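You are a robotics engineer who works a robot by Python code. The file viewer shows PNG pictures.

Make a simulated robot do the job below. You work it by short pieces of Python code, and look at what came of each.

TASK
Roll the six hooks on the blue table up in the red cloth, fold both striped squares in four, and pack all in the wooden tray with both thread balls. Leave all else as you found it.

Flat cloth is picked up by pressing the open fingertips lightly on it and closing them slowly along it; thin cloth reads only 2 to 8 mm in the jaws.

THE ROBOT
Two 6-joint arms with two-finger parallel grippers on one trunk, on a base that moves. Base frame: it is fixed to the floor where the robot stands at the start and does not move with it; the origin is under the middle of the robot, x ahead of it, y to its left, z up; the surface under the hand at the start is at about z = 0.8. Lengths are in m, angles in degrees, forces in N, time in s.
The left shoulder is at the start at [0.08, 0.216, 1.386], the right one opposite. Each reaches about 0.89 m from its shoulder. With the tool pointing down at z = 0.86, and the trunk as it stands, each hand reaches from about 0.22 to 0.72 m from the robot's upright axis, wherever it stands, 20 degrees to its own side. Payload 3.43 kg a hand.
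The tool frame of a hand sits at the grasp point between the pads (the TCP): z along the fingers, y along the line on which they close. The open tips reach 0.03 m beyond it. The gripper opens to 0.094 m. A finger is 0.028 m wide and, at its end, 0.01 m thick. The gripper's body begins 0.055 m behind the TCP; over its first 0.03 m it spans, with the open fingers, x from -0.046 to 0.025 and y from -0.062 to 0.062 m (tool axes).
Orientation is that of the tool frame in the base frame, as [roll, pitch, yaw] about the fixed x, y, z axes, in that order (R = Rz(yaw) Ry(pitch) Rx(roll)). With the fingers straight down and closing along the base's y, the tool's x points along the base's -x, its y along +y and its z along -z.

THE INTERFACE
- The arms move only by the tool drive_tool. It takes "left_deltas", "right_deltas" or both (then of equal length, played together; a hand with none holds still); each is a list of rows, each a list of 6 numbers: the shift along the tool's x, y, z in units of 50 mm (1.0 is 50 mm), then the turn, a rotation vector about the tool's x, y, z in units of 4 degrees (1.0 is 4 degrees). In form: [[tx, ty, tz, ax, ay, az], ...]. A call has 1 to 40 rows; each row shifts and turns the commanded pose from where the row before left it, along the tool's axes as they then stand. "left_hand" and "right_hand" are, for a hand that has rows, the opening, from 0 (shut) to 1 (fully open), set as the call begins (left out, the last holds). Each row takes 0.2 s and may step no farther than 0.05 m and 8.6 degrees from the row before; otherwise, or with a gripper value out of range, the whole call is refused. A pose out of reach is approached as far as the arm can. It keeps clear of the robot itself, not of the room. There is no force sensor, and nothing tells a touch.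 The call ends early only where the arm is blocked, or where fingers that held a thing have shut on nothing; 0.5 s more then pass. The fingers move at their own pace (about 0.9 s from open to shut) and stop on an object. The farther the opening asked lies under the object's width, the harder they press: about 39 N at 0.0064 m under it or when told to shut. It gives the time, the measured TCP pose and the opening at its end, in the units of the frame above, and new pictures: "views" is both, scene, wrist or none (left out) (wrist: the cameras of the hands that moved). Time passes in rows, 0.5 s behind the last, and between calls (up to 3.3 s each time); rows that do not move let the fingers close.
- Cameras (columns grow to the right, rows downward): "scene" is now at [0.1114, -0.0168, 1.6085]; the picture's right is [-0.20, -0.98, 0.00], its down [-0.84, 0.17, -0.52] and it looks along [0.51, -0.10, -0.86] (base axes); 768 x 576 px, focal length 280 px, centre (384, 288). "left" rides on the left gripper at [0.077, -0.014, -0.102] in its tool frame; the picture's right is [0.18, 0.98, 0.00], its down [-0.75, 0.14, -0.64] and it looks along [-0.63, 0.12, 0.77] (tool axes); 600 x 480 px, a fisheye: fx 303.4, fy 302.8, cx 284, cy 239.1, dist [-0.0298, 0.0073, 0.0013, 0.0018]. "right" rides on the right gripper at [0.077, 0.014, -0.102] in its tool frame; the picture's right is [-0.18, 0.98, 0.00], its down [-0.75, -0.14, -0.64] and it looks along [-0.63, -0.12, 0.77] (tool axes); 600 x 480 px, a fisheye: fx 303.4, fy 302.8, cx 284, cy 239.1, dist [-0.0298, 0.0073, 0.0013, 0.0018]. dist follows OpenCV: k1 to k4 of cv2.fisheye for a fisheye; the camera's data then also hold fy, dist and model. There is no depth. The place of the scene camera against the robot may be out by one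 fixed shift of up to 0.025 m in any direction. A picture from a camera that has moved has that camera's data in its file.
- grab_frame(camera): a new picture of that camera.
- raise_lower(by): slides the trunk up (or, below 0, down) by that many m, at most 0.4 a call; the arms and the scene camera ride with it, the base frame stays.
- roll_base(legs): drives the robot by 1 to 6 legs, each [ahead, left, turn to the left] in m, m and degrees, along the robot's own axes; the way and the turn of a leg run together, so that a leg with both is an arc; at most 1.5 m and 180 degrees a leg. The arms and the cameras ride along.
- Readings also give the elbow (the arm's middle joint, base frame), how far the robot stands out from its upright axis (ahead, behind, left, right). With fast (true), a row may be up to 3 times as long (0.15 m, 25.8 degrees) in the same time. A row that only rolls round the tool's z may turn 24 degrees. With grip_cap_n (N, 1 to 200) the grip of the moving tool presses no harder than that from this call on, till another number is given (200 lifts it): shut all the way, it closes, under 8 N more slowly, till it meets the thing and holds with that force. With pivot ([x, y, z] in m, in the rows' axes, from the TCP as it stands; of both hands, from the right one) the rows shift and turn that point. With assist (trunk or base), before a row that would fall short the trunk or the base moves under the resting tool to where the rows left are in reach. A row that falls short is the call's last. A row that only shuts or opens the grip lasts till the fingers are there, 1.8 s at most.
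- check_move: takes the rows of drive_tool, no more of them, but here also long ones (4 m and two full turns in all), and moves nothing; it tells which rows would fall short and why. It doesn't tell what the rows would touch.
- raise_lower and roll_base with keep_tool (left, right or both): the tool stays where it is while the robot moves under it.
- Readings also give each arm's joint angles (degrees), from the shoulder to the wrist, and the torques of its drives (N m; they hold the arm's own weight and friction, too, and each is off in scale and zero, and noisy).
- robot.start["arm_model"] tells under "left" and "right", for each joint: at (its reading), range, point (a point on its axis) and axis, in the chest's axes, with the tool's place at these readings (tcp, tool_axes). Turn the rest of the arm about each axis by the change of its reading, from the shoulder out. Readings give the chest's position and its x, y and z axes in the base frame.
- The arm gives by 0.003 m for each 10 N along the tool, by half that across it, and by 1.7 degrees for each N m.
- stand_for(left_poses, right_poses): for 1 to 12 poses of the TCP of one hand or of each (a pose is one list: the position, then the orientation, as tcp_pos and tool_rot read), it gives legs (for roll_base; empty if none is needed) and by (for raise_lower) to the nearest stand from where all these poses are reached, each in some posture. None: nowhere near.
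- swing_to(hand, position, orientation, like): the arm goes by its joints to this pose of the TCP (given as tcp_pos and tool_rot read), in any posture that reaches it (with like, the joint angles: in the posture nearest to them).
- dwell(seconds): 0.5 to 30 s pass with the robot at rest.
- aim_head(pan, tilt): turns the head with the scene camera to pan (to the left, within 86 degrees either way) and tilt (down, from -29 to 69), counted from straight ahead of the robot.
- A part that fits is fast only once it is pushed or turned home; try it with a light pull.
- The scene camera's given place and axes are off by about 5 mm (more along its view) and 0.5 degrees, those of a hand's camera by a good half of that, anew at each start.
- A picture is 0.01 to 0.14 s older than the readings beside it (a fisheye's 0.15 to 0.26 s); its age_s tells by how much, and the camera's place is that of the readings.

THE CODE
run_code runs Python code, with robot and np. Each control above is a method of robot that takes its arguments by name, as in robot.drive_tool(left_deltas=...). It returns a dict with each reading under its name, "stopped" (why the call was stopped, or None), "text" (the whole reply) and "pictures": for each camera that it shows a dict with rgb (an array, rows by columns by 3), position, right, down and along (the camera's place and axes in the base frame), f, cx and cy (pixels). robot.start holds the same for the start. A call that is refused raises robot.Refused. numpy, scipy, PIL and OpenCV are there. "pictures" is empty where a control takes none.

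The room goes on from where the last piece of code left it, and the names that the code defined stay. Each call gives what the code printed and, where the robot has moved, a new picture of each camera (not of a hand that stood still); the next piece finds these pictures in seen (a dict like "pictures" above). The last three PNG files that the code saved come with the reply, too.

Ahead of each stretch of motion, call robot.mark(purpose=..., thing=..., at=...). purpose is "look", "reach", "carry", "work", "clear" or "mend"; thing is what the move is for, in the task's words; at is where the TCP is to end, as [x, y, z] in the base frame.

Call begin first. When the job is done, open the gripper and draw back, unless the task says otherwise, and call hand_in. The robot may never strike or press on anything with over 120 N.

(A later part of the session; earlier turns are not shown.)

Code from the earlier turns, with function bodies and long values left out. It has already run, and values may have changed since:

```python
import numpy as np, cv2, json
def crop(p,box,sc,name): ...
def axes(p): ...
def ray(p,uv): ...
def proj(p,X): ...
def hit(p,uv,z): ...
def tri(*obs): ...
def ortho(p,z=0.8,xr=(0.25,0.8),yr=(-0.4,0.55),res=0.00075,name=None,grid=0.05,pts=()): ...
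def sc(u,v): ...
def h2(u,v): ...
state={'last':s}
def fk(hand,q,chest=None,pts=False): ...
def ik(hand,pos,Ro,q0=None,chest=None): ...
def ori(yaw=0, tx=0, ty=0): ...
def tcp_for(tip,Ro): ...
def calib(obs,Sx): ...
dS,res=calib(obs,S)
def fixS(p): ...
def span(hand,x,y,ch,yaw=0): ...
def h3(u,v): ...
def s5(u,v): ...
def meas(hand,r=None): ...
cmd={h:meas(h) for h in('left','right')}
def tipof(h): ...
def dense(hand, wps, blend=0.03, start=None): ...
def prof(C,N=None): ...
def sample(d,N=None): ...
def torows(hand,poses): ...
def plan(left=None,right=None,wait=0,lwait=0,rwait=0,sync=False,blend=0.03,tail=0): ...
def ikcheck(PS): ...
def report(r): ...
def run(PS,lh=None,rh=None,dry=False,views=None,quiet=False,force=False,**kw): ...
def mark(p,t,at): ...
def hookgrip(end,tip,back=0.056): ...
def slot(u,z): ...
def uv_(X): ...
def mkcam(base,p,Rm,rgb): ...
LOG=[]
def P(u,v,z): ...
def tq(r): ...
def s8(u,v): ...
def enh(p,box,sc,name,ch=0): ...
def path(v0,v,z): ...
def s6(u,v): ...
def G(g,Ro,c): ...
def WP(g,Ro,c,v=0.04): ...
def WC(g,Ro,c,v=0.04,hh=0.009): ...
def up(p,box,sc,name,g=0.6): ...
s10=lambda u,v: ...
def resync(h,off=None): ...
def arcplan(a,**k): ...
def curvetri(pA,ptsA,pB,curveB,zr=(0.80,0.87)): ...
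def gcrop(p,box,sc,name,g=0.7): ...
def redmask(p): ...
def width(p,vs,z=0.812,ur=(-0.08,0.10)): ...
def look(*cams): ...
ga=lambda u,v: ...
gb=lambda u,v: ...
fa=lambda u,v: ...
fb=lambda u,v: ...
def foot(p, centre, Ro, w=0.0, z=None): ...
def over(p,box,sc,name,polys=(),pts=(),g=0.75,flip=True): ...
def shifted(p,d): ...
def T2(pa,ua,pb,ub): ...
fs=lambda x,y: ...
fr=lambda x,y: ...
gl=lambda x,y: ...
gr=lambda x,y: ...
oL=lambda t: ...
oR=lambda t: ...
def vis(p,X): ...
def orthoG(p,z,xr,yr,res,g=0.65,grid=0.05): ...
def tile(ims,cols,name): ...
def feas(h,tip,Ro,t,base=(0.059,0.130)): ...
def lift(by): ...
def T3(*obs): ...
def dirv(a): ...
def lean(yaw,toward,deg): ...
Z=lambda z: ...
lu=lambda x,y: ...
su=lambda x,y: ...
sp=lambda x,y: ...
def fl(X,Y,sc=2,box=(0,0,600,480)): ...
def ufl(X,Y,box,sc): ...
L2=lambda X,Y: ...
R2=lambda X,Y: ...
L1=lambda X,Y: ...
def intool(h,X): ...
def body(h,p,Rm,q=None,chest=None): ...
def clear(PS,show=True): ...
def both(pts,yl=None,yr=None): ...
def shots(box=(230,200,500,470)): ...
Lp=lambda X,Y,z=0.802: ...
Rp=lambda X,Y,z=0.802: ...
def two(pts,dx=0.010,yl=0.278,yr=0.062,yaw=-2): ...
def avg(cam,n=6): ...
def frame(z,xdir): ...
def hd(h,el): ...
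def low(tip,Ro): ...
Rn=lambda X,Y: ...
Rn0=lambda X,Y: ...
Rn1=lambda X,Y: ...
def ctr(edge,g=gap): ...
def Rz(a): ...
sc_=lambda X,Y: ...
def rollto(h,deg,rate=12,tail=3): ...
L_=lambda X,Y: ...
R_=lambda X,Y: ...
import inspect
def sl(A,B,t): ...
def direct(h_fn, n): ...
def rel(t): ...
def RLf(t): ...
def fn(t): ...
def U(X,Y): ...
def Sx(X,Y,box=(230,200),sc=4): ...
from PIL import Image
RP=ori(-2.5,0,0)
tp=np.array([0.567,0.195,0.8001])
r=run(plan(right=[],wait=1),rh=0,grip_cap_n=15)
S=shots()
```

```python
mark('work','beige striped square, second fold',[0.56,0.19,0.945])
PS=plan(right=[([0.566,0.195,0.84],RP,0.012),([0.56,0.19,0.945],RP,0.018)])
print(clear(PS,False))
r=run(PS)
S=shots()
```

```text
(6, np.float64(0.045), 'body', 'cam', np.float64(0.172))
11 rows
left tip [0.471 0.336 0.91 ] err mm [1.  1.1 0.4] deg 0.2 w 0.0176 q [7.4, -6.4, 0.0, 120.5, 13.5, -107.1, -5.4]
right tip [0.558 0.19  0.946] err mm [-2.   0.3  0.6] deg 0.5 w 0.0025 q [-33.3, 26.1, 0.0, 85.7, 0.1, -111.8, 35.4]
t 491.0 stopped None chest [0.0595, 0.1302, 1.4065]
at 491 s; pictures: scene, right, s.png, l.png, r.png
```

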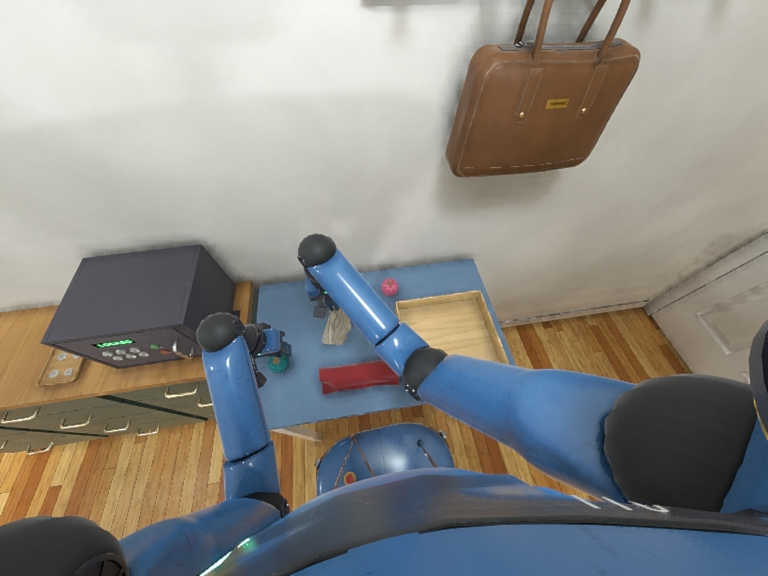

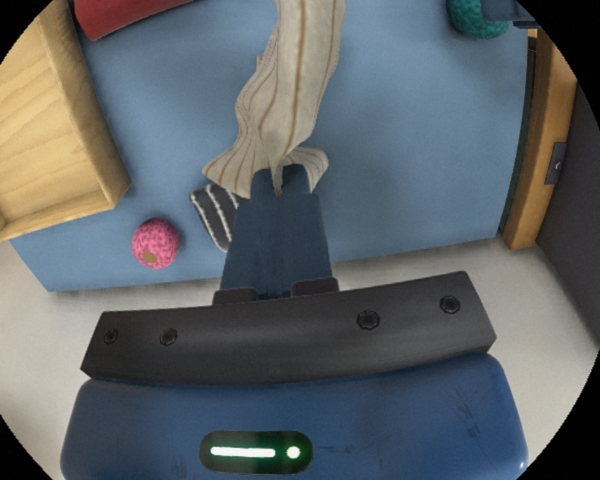

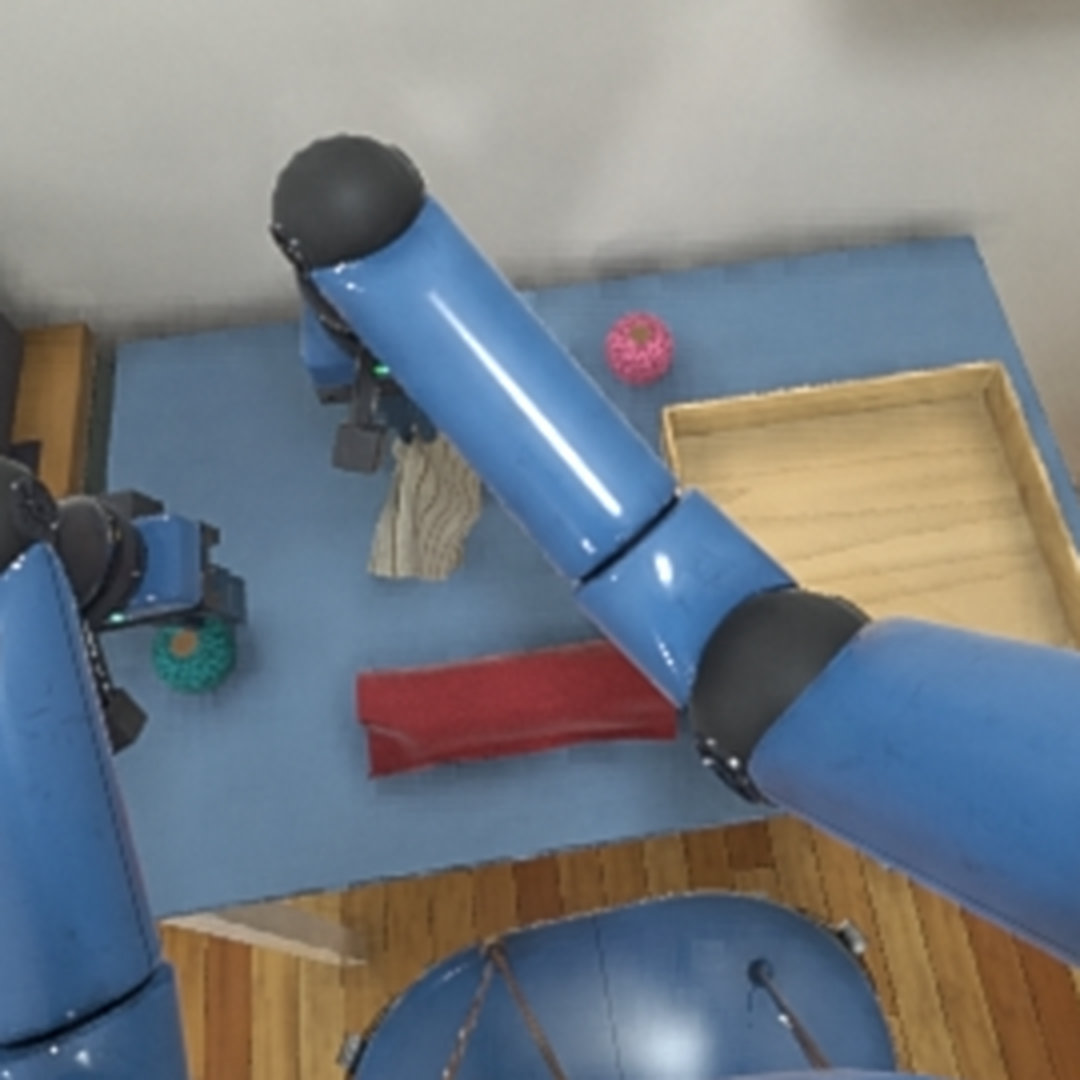

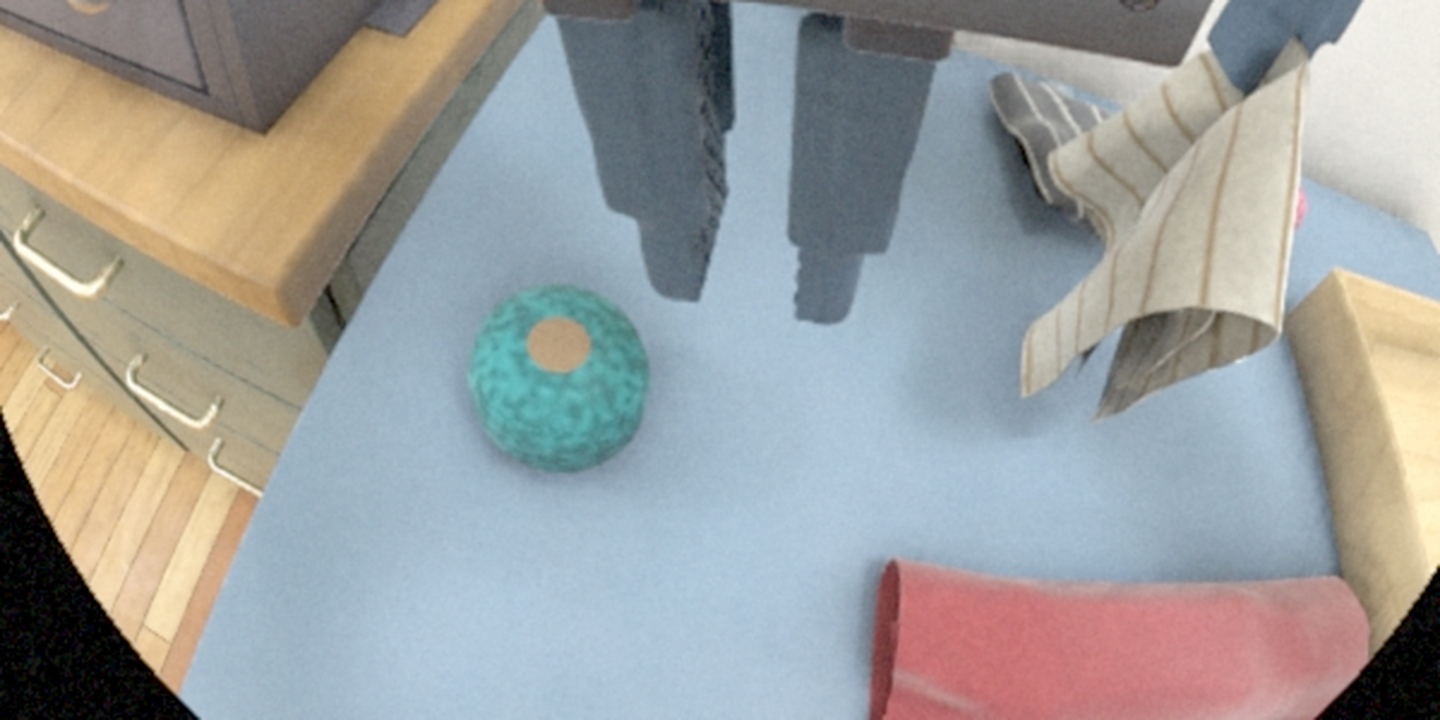

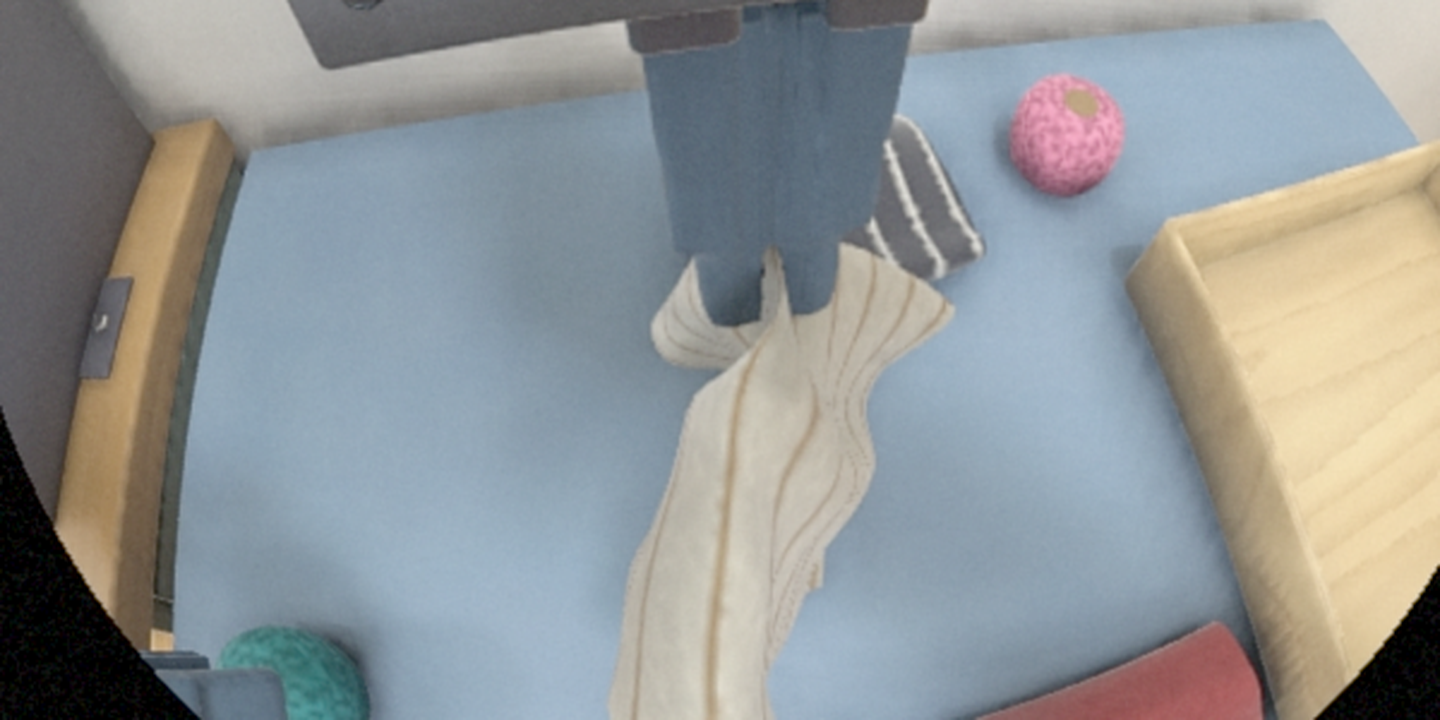

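```python
look('scene','left','right'); S=LOG[-1]
up(S['left'],(40,110,200,300),6,'l.png'); up(S['right'],(180,0,380,220),5,'r.png'); crop(S['scene'],(305,290,375,360),14,'s.png')
```

```text
at 492 s; pictures: l.png, r.png, s.png
```

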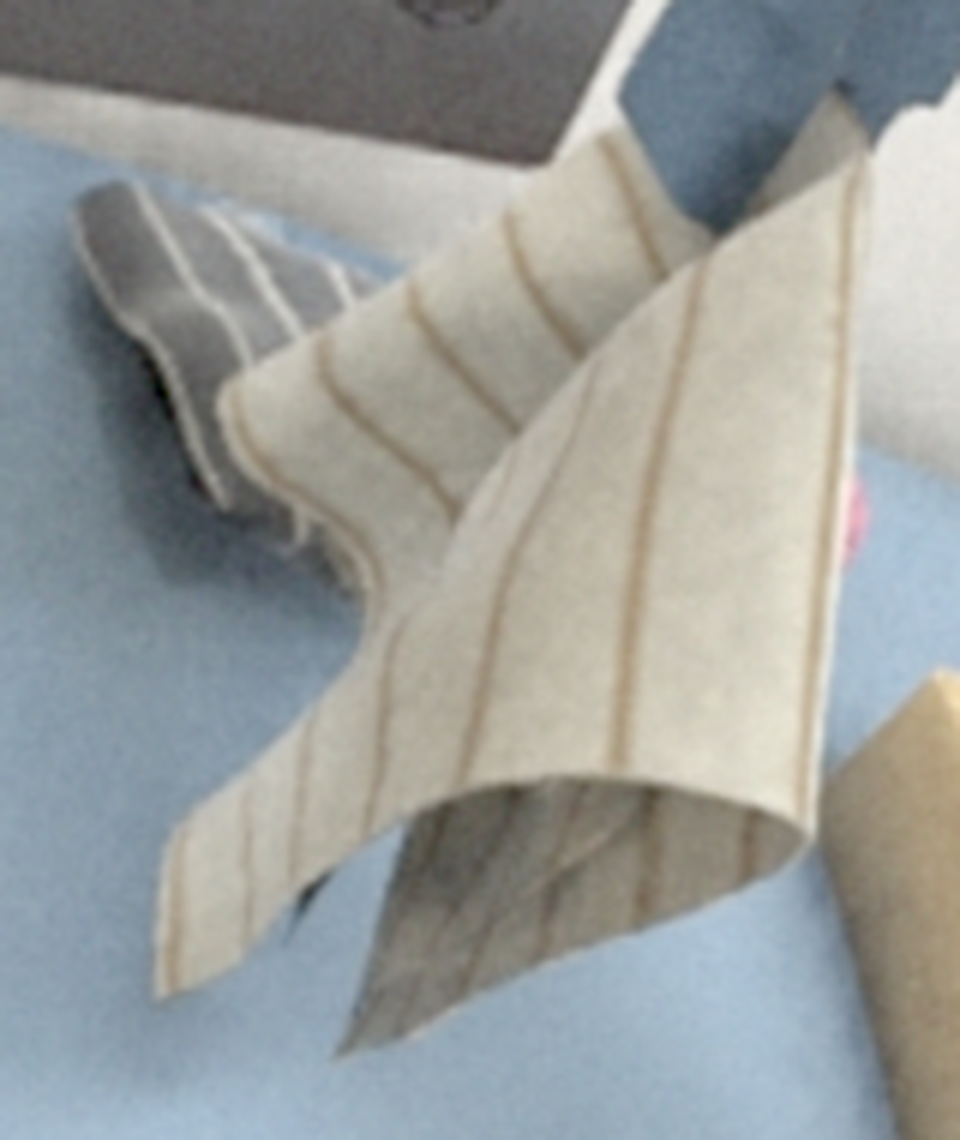

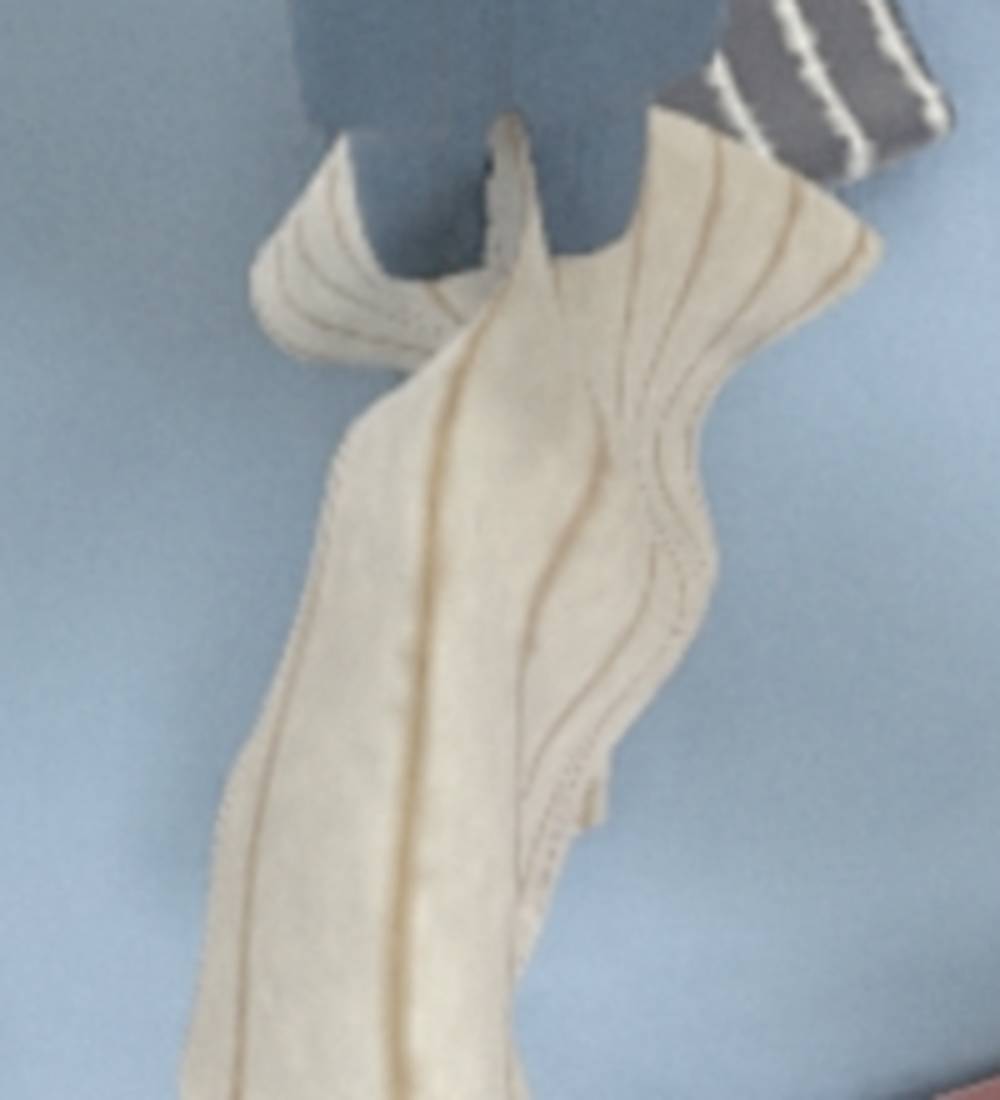

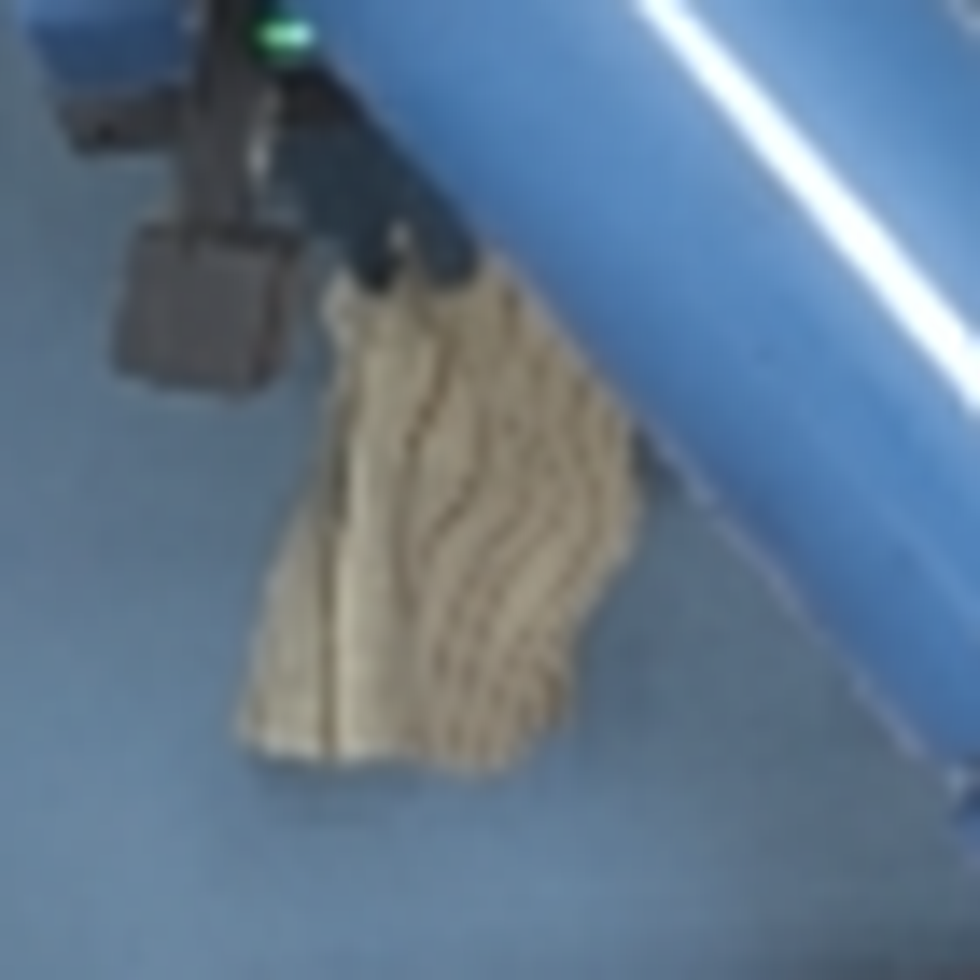

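```python
bl=(40,110,200,300); br=(180,0,380,220)
UL=lambda X,Y: ufl(X,Y,bl,6); UR=lambda X,Y: ufl(X,Y,br,5); US=lambda X,Y:(305+X/14-.5,290+Y/14-.5)
print('left crease end',T3((S['left'],UL(225,395)),(S['right'],UR(250,290))))
print('ridge end',T3((S['left'],UL(808,835)),(S['scene'],US(330,757))))
print('D',T3((S['left'],UL(160,1000)),(S['scene'],US(240,730))))
print('F',T3((S['left'],UL(338,1055)),(S['scene'],US(500,770))),T3((S['left'],UL(338,1055)),(S['right'],UR(600,825))))
for z in (0.84,0.85,0.86,0.87): print(z,'right crease end',hit(S['right'],UR(882,245),z),'D',hit(S['left'],UL(160,1000),z),'F',hit(S['left'],UL(338,1055),z))
for z in (0.90,0.91,0.92,0.93): print(z,hit(S['left'],UL(808,835),z),hit(S['scene'],US(330,757),z))
```

```text
left crease end (array([0.585, 0.221, 0.869]), array([1.1, 1.1]))
ridge end (array([0.455, 0.207, 0.931]), array([7.5, 7.5]))
D (array([0.49 , 0.233, 0.845]), array([0.6, 0.6]))
F (array([0.489, 0.185, 0.82 ]), array([8.5, 8.5])) (array([0.498, 0.185, 0.821]), array([1.1, 1.1]))
0.84 right crease end [0.581 0.111 0.84 ] D [0.493 0.23  0.84 ] F [0.487 0.2   0.84 ]
0.85 right crease end [0.577 0.115 0.85 ] D [0.486 0.237 0.85 ] F [0.481 0.208 0.85 ]
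0.86 right crease end [0.573 0.119 0.86 ] D [0.48  0.243 0.86 ] F [0.476 0.216 0.86 ]
0.87 right crease end [0.569 0.123 0.87 ] D [0.474 0.249 0.87 ] F [0.47  0.224 0.87 ]
0.9 [0.491 0.159 0.9  ] [0.459 0.209 0.9  ]
0.91 [0.482 0.174 0.91 ] [0.455 0.207 0.91 ]
0.92 [0.474 0.189 0.92 ] [0.451 0.206 0.92 ]
0.93 [0.465 0.204 0.93 ] [0.447 0.205 0.93 ]
at 492 s; pictures: none, as the robot has not moved
```

```python
for i in range(-14,0): 
    L=LOG[i]; print(i,list(L.keys()),np.round(L['right']['position'],3) if 'right' in L else None)
```

```text
-14 ['scene', 'left', 'right'] [0.505 0.09  0.907]
-13 ['left', 'right'] [0.546 0.149 0.882]
-12 ['scene', 'left', 'right'] [0.547 0.149 0.882]
-11 ['scene', 'left', 'right'] [ 0.45  -0.006  1.197]
-10 ['scene', 'left', 'right'] [ 0.45  -0.006  1.198]
-9 ['scene', 'left', 'right'] [ 0.412 -0.014  1.177]
-8 ['scene', 'left', 'right'] [ 0.531 -0.011  1.019]
-7 ['scene', 'left', 'right'] [ 0.393 -0.003  0.916]
-6 ['scene', 'left', 'right'] [0.365 0.017 1.021]
-5 ['scene', 'left', 'right'] [0.489 0.21  1.051]
-4 ['scene', 'left', 'right'] [0.489 0.21  0.952]
-3 ['scene', 'left', 'right'] [0.488 0.213 0.935]
-2 ['scene', 'left', 'right'] [0.481 0.208 1.078]
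-1 ['scene', 'left', 'right'] [0.481 0.208 1.078]
at 492 s; pictures: none, as the robot has not moved
```

```python
ims=[ortho(LOG[i][c],0.851,(0.27,0.63),(-0.30,0.06),0.0006,None,0.02) for i,c in((-9,'right'),(-6,'right'),(-2,'scene'))]
Image.fromarray(np.hstack([np.array(i) for i in ims])).save('o.png')
print('floor corner',T3((LOG[-6]['right'],U(1062,495)),(LOG[-2]['right'],U(1200,265)),(LOG[-7]['right'],U(1080,528))))
print('rim corner',T3((LOG[-6]['right'],U(1128,422)),(LOG[-2]['right'],U(1170,220)),(LOG[-7]['right'],U(1205,440))))
print('near floor corner',hit(LOG[-9]['right'],U(388,620),0.85))
print(dS)
```

```text
floor corner (array([ 0.563, -0.002,  0.829]), array([ 4.6, 12.5,  8.7]))
rim corner (array([0.587, 0.007, 0.852]), array([0.2, 0.9, 0.8]))
near floor corner [0.337 0.008 0.85 ]
[0.011 0.016 0.003]
at 492 s; pictures: o.png
```

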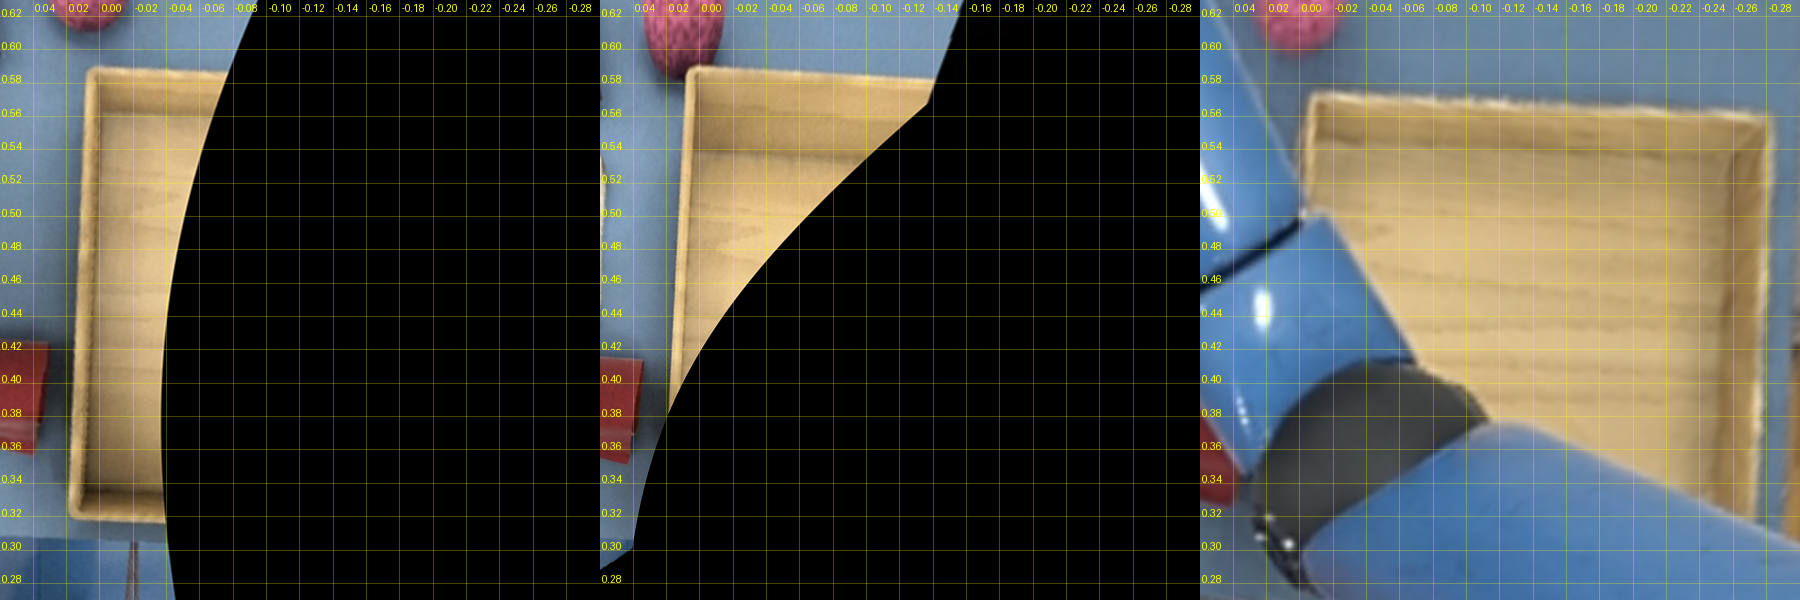

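```python
hdg=160; dv=np.array([np.cos(np.radians(hdg)),np.sin(np.radians(hdg)),0])
fin=np.array([0.415,-0.027,0.829])
def LP(s,z): return np.array([*(fin-dv*s)[:2],z])
wp1=[([0.555,0.13,0.99],lean(12,180,12),0.022),([0.545,-0.02,0.995],lean(50,hdg,24),0.022),(LP(0.135,0.955),lean(67,hdg,30),0.016)]
wp2=[(LP(0.115,0.925),lean(67,hdg,32),0.012),(LP(0.075,0.878),lean(67,hdg,32),0.014),(LP(0.035,0.845),lean(67,hdg,32),0.014),(fin,lean(67,hdg,32),0.010)]
PS=plan(right=wp1+wp2)
print(clear(PS,False)); run(PS,dry=True); print(low(fin,lean(67,hdg,32)))
for tip,Ro,_ in wp1+wp2: print(np.round(tip,3),[ (np.round(feas('right',np.array(tip),Ro,t)[0]),round(feas('right',np.array(tip),Ro,t)[1],1)) for t in (0.02,)])
```

```text
(0, np.float64(0.069), 'body', 'cam', np.float64(0.183))
30 rows every row is in reach
[array([ 0.315, -0.014,  0.868]), array([0.343, 0.054, 0.87 ]), array([ 0.282, -0.002,  0.923])]
[0.555 0.13  0.99 ] [(array([ -30.,   17.,    0.,  107.,   -7., -114.,   15.]), np.float64(0.0))]
[ 0.545 -0.02   0.995] [(array([ -17.,    3.,    0.,  124.,  -15., -107.,  -40.]), np.float64(0.0))]
[ 0.542 -0.073  0.955] [(array([-10.,  -6.,   0., 124., -15., -91., -61.]), np.float64(0.0))]
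[ 0.523 -0.066  0.925] [(array([-13., -11.,   0., 123., -17., -84., -56.]), np.float64(0.0))]
[ 0.485 -0.053  0.878] [(array([-18., -18.,   0., 120., -20., -76., -48.]), np.float64(0.0))]
[ 0.448 -0.039  0.845] [(array([-25., -23.,   0., 117., -23., -72., -39.]), np.float64(0.0))]
[ 0.415 -0.027  0.829] [(array([-32., -27.,   0., 117., -26., -71., -30.]), np.float64(0.0))]
at 492 s; pictures: scene
```

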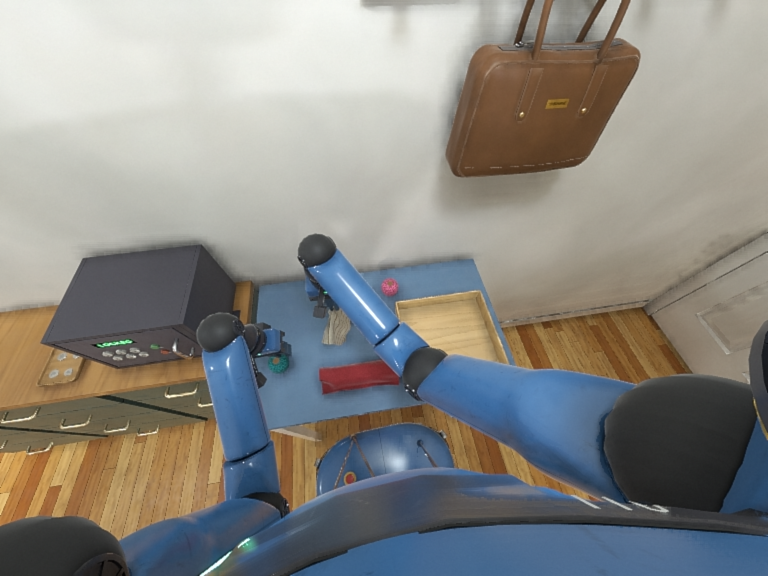

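```python
mark('carry','beige striped square',fin)
r=run(plan(right=wp1))
S=shots()
```

```text
16 rows
left tip [0.471 0.336 0.91 ] err mm [1.  1.1 0.4] deg 0.2 w 0.0176 q [7.4, -6.4, 0.0, 120.5, 13.5, -107.1, -5.4]
right tip [ 0.54  -0.073  0.956] err mm [-1.4  0.1  0.5] deg 0.1 w 0.0025 q [-10.2, -6.2, 0.0, 124.3, -14.5, -91.5, -60.6]
t 495.4 stopped None chest [0.0594, 0.1301, 1.4065]
at 496 s; pictures: scene, right, s.png, l.png, r.png
```

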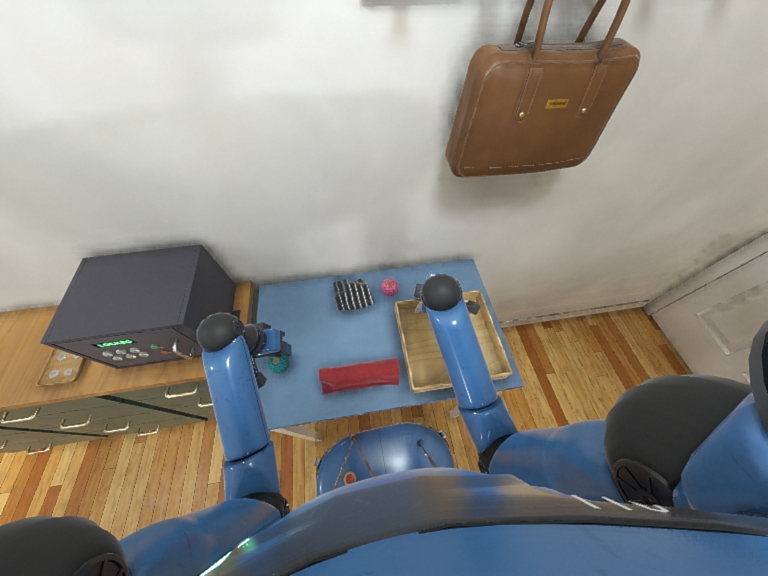

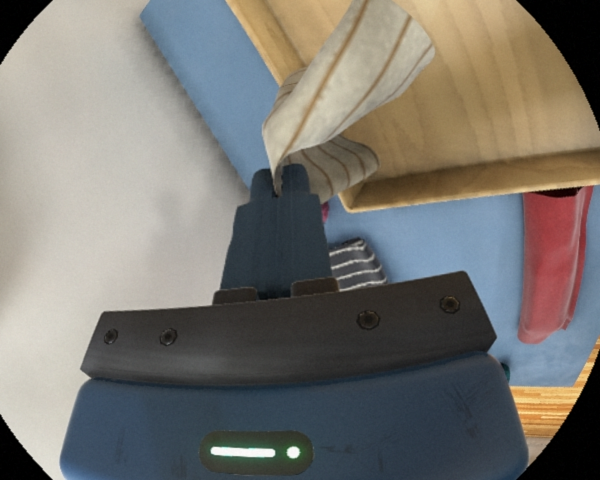

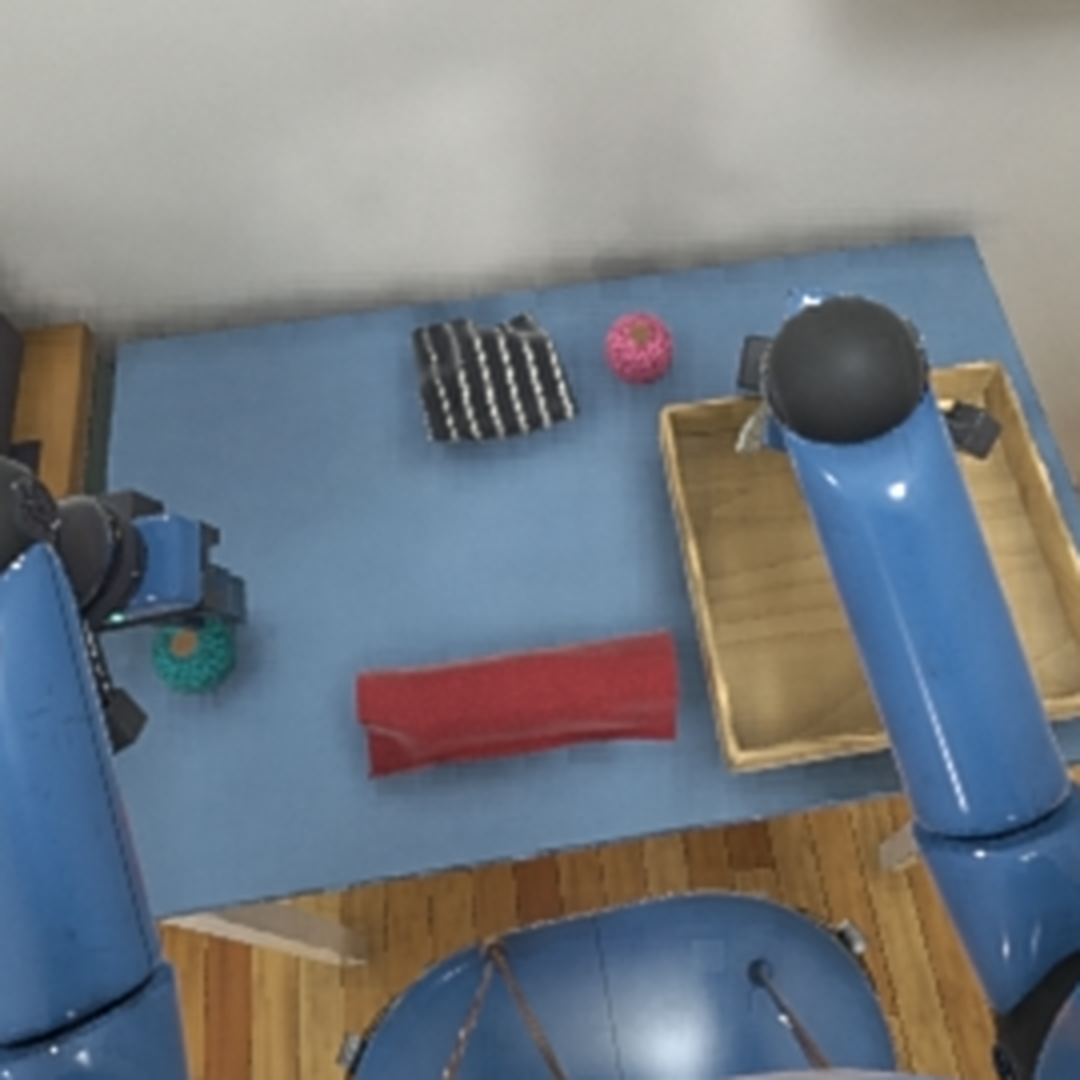

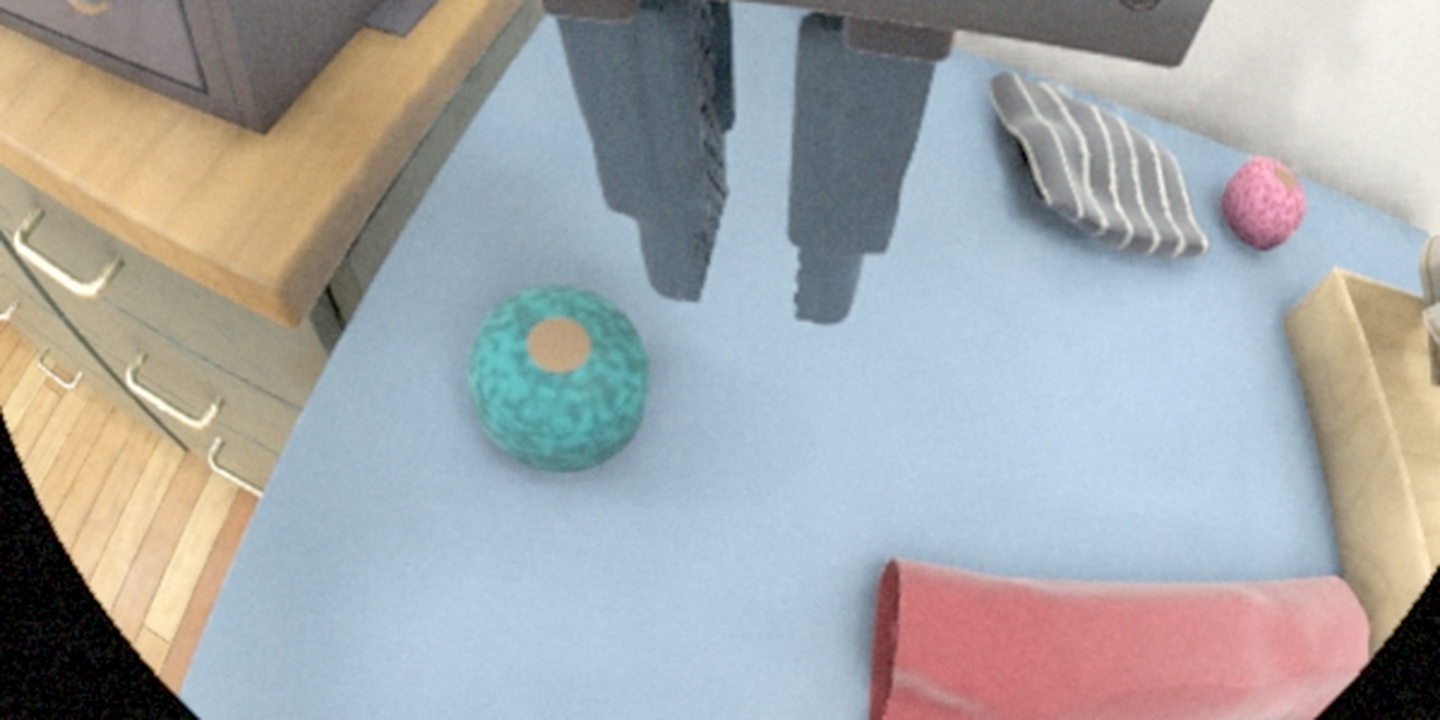

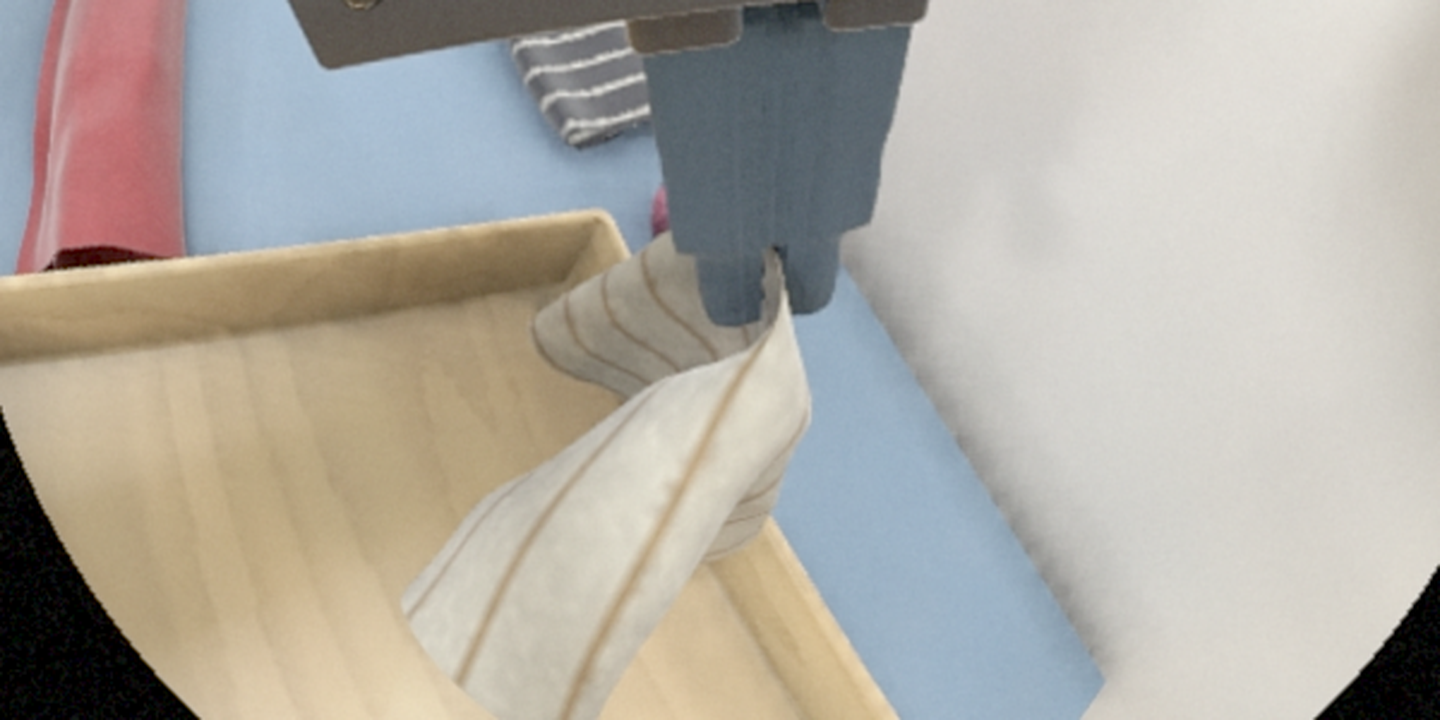

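```python
X,e=T3((fixS(S['scene']),Sx(738,447)),(S['right'],U(533,325)));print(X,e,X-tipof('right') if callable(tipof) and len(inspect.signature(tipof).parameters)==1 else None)
for z in (0.86,0.87,0.88,0.89): 
    X=hit(S['right'],U(533,325),z); print(z,X,np.linalg.norm(X-np.array([0.54,-0.073,0.956])))
look('left'); up(LOG[-1]['left'],(0,60,160,260),6,'l.png')
```

```text
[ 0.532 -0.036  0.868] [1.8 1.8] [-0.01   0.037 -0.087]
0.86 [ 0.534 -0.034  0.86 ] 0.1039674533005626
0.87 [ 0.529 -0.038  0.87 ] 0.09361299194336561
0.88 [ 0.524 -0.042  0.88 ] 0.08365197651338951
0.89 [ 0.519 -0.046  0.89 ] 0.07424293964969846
at 497 s; pictures: l.png
```

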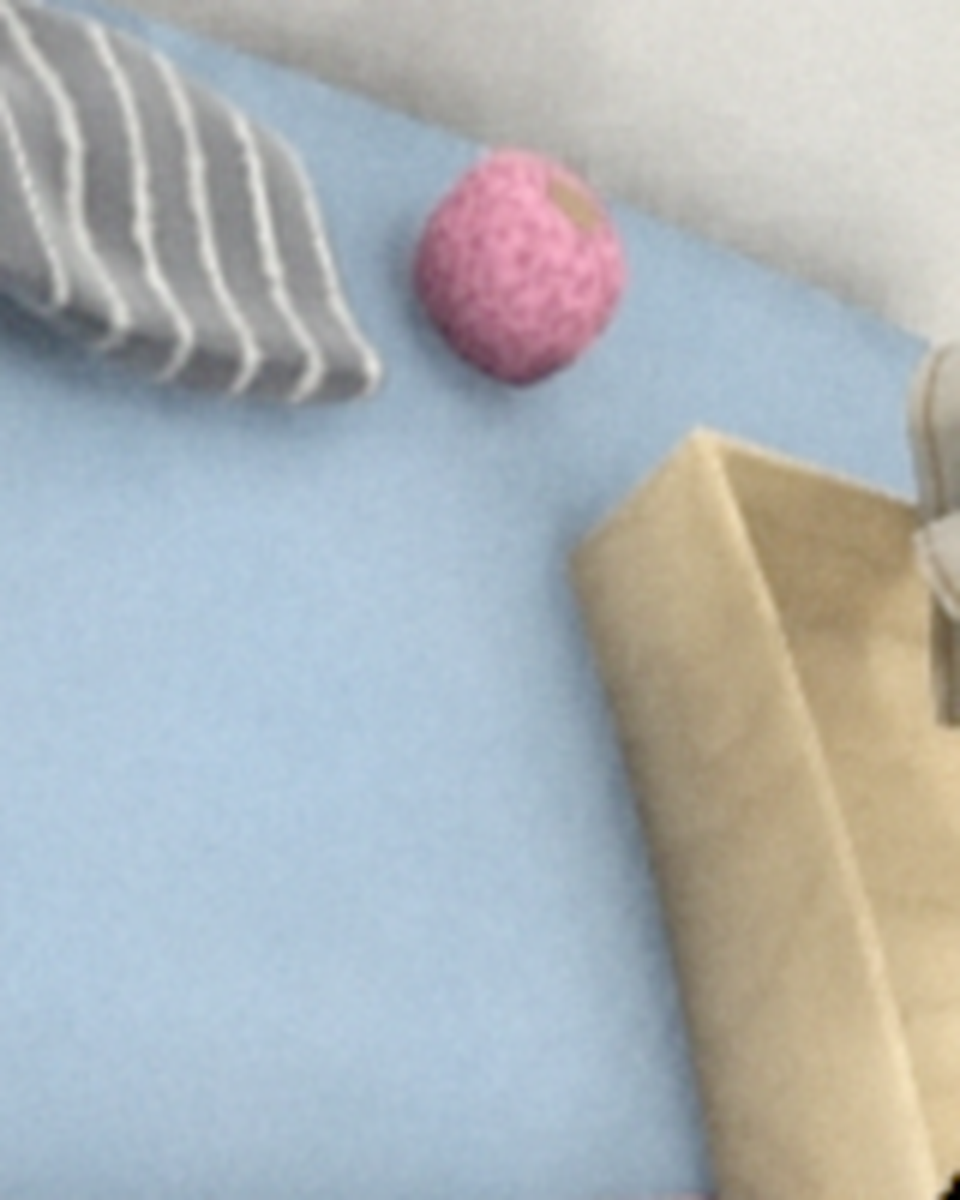

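```python
Ry=lean(72,168,32)
wp=[([0.565,-0.078,0.988],lean(69,163,28),0.02),([0.625,-0.088,0.975],lean(72,168,26),0.022),([0.628,-0.088,0.935],lean(72,168,28),0.018),
    ([0.585,-0.08,0.905],lean(72,168,32),0.016),([0.52,-0.067,0.878],Ry,0.016),([0.465,-0.056,0.852],Ry,0.016),([0.432,-0.049,0.836],Ry,0.012)]
PS=plan(right=wp); run(PS,dry=True)
r=run(PS)
S=shots()
```

```text
23 rows every row is in reach
23 rows
left tip [0.471 0.336 0.91 ] err mm [0.9 1.  0.4] deg 0.2 w 0.0176 q [7.4, -6.4, 0.0, 120.5, 13.5, -107.1, -5.4]
right tip [ 0.431 -0.05   0.837] err mm [-1.2 -0.6  0.5] deg 0.4 w 0.0025 q [-20.1, -28.1, 0.0, 118.7, -18.3, -63.6, -48.0]
t 501.8 stopped None chest [0.0594, 0.13, 1.4065]
at 502 s; pictures: scene, right, s.png, l.png, r.png
```

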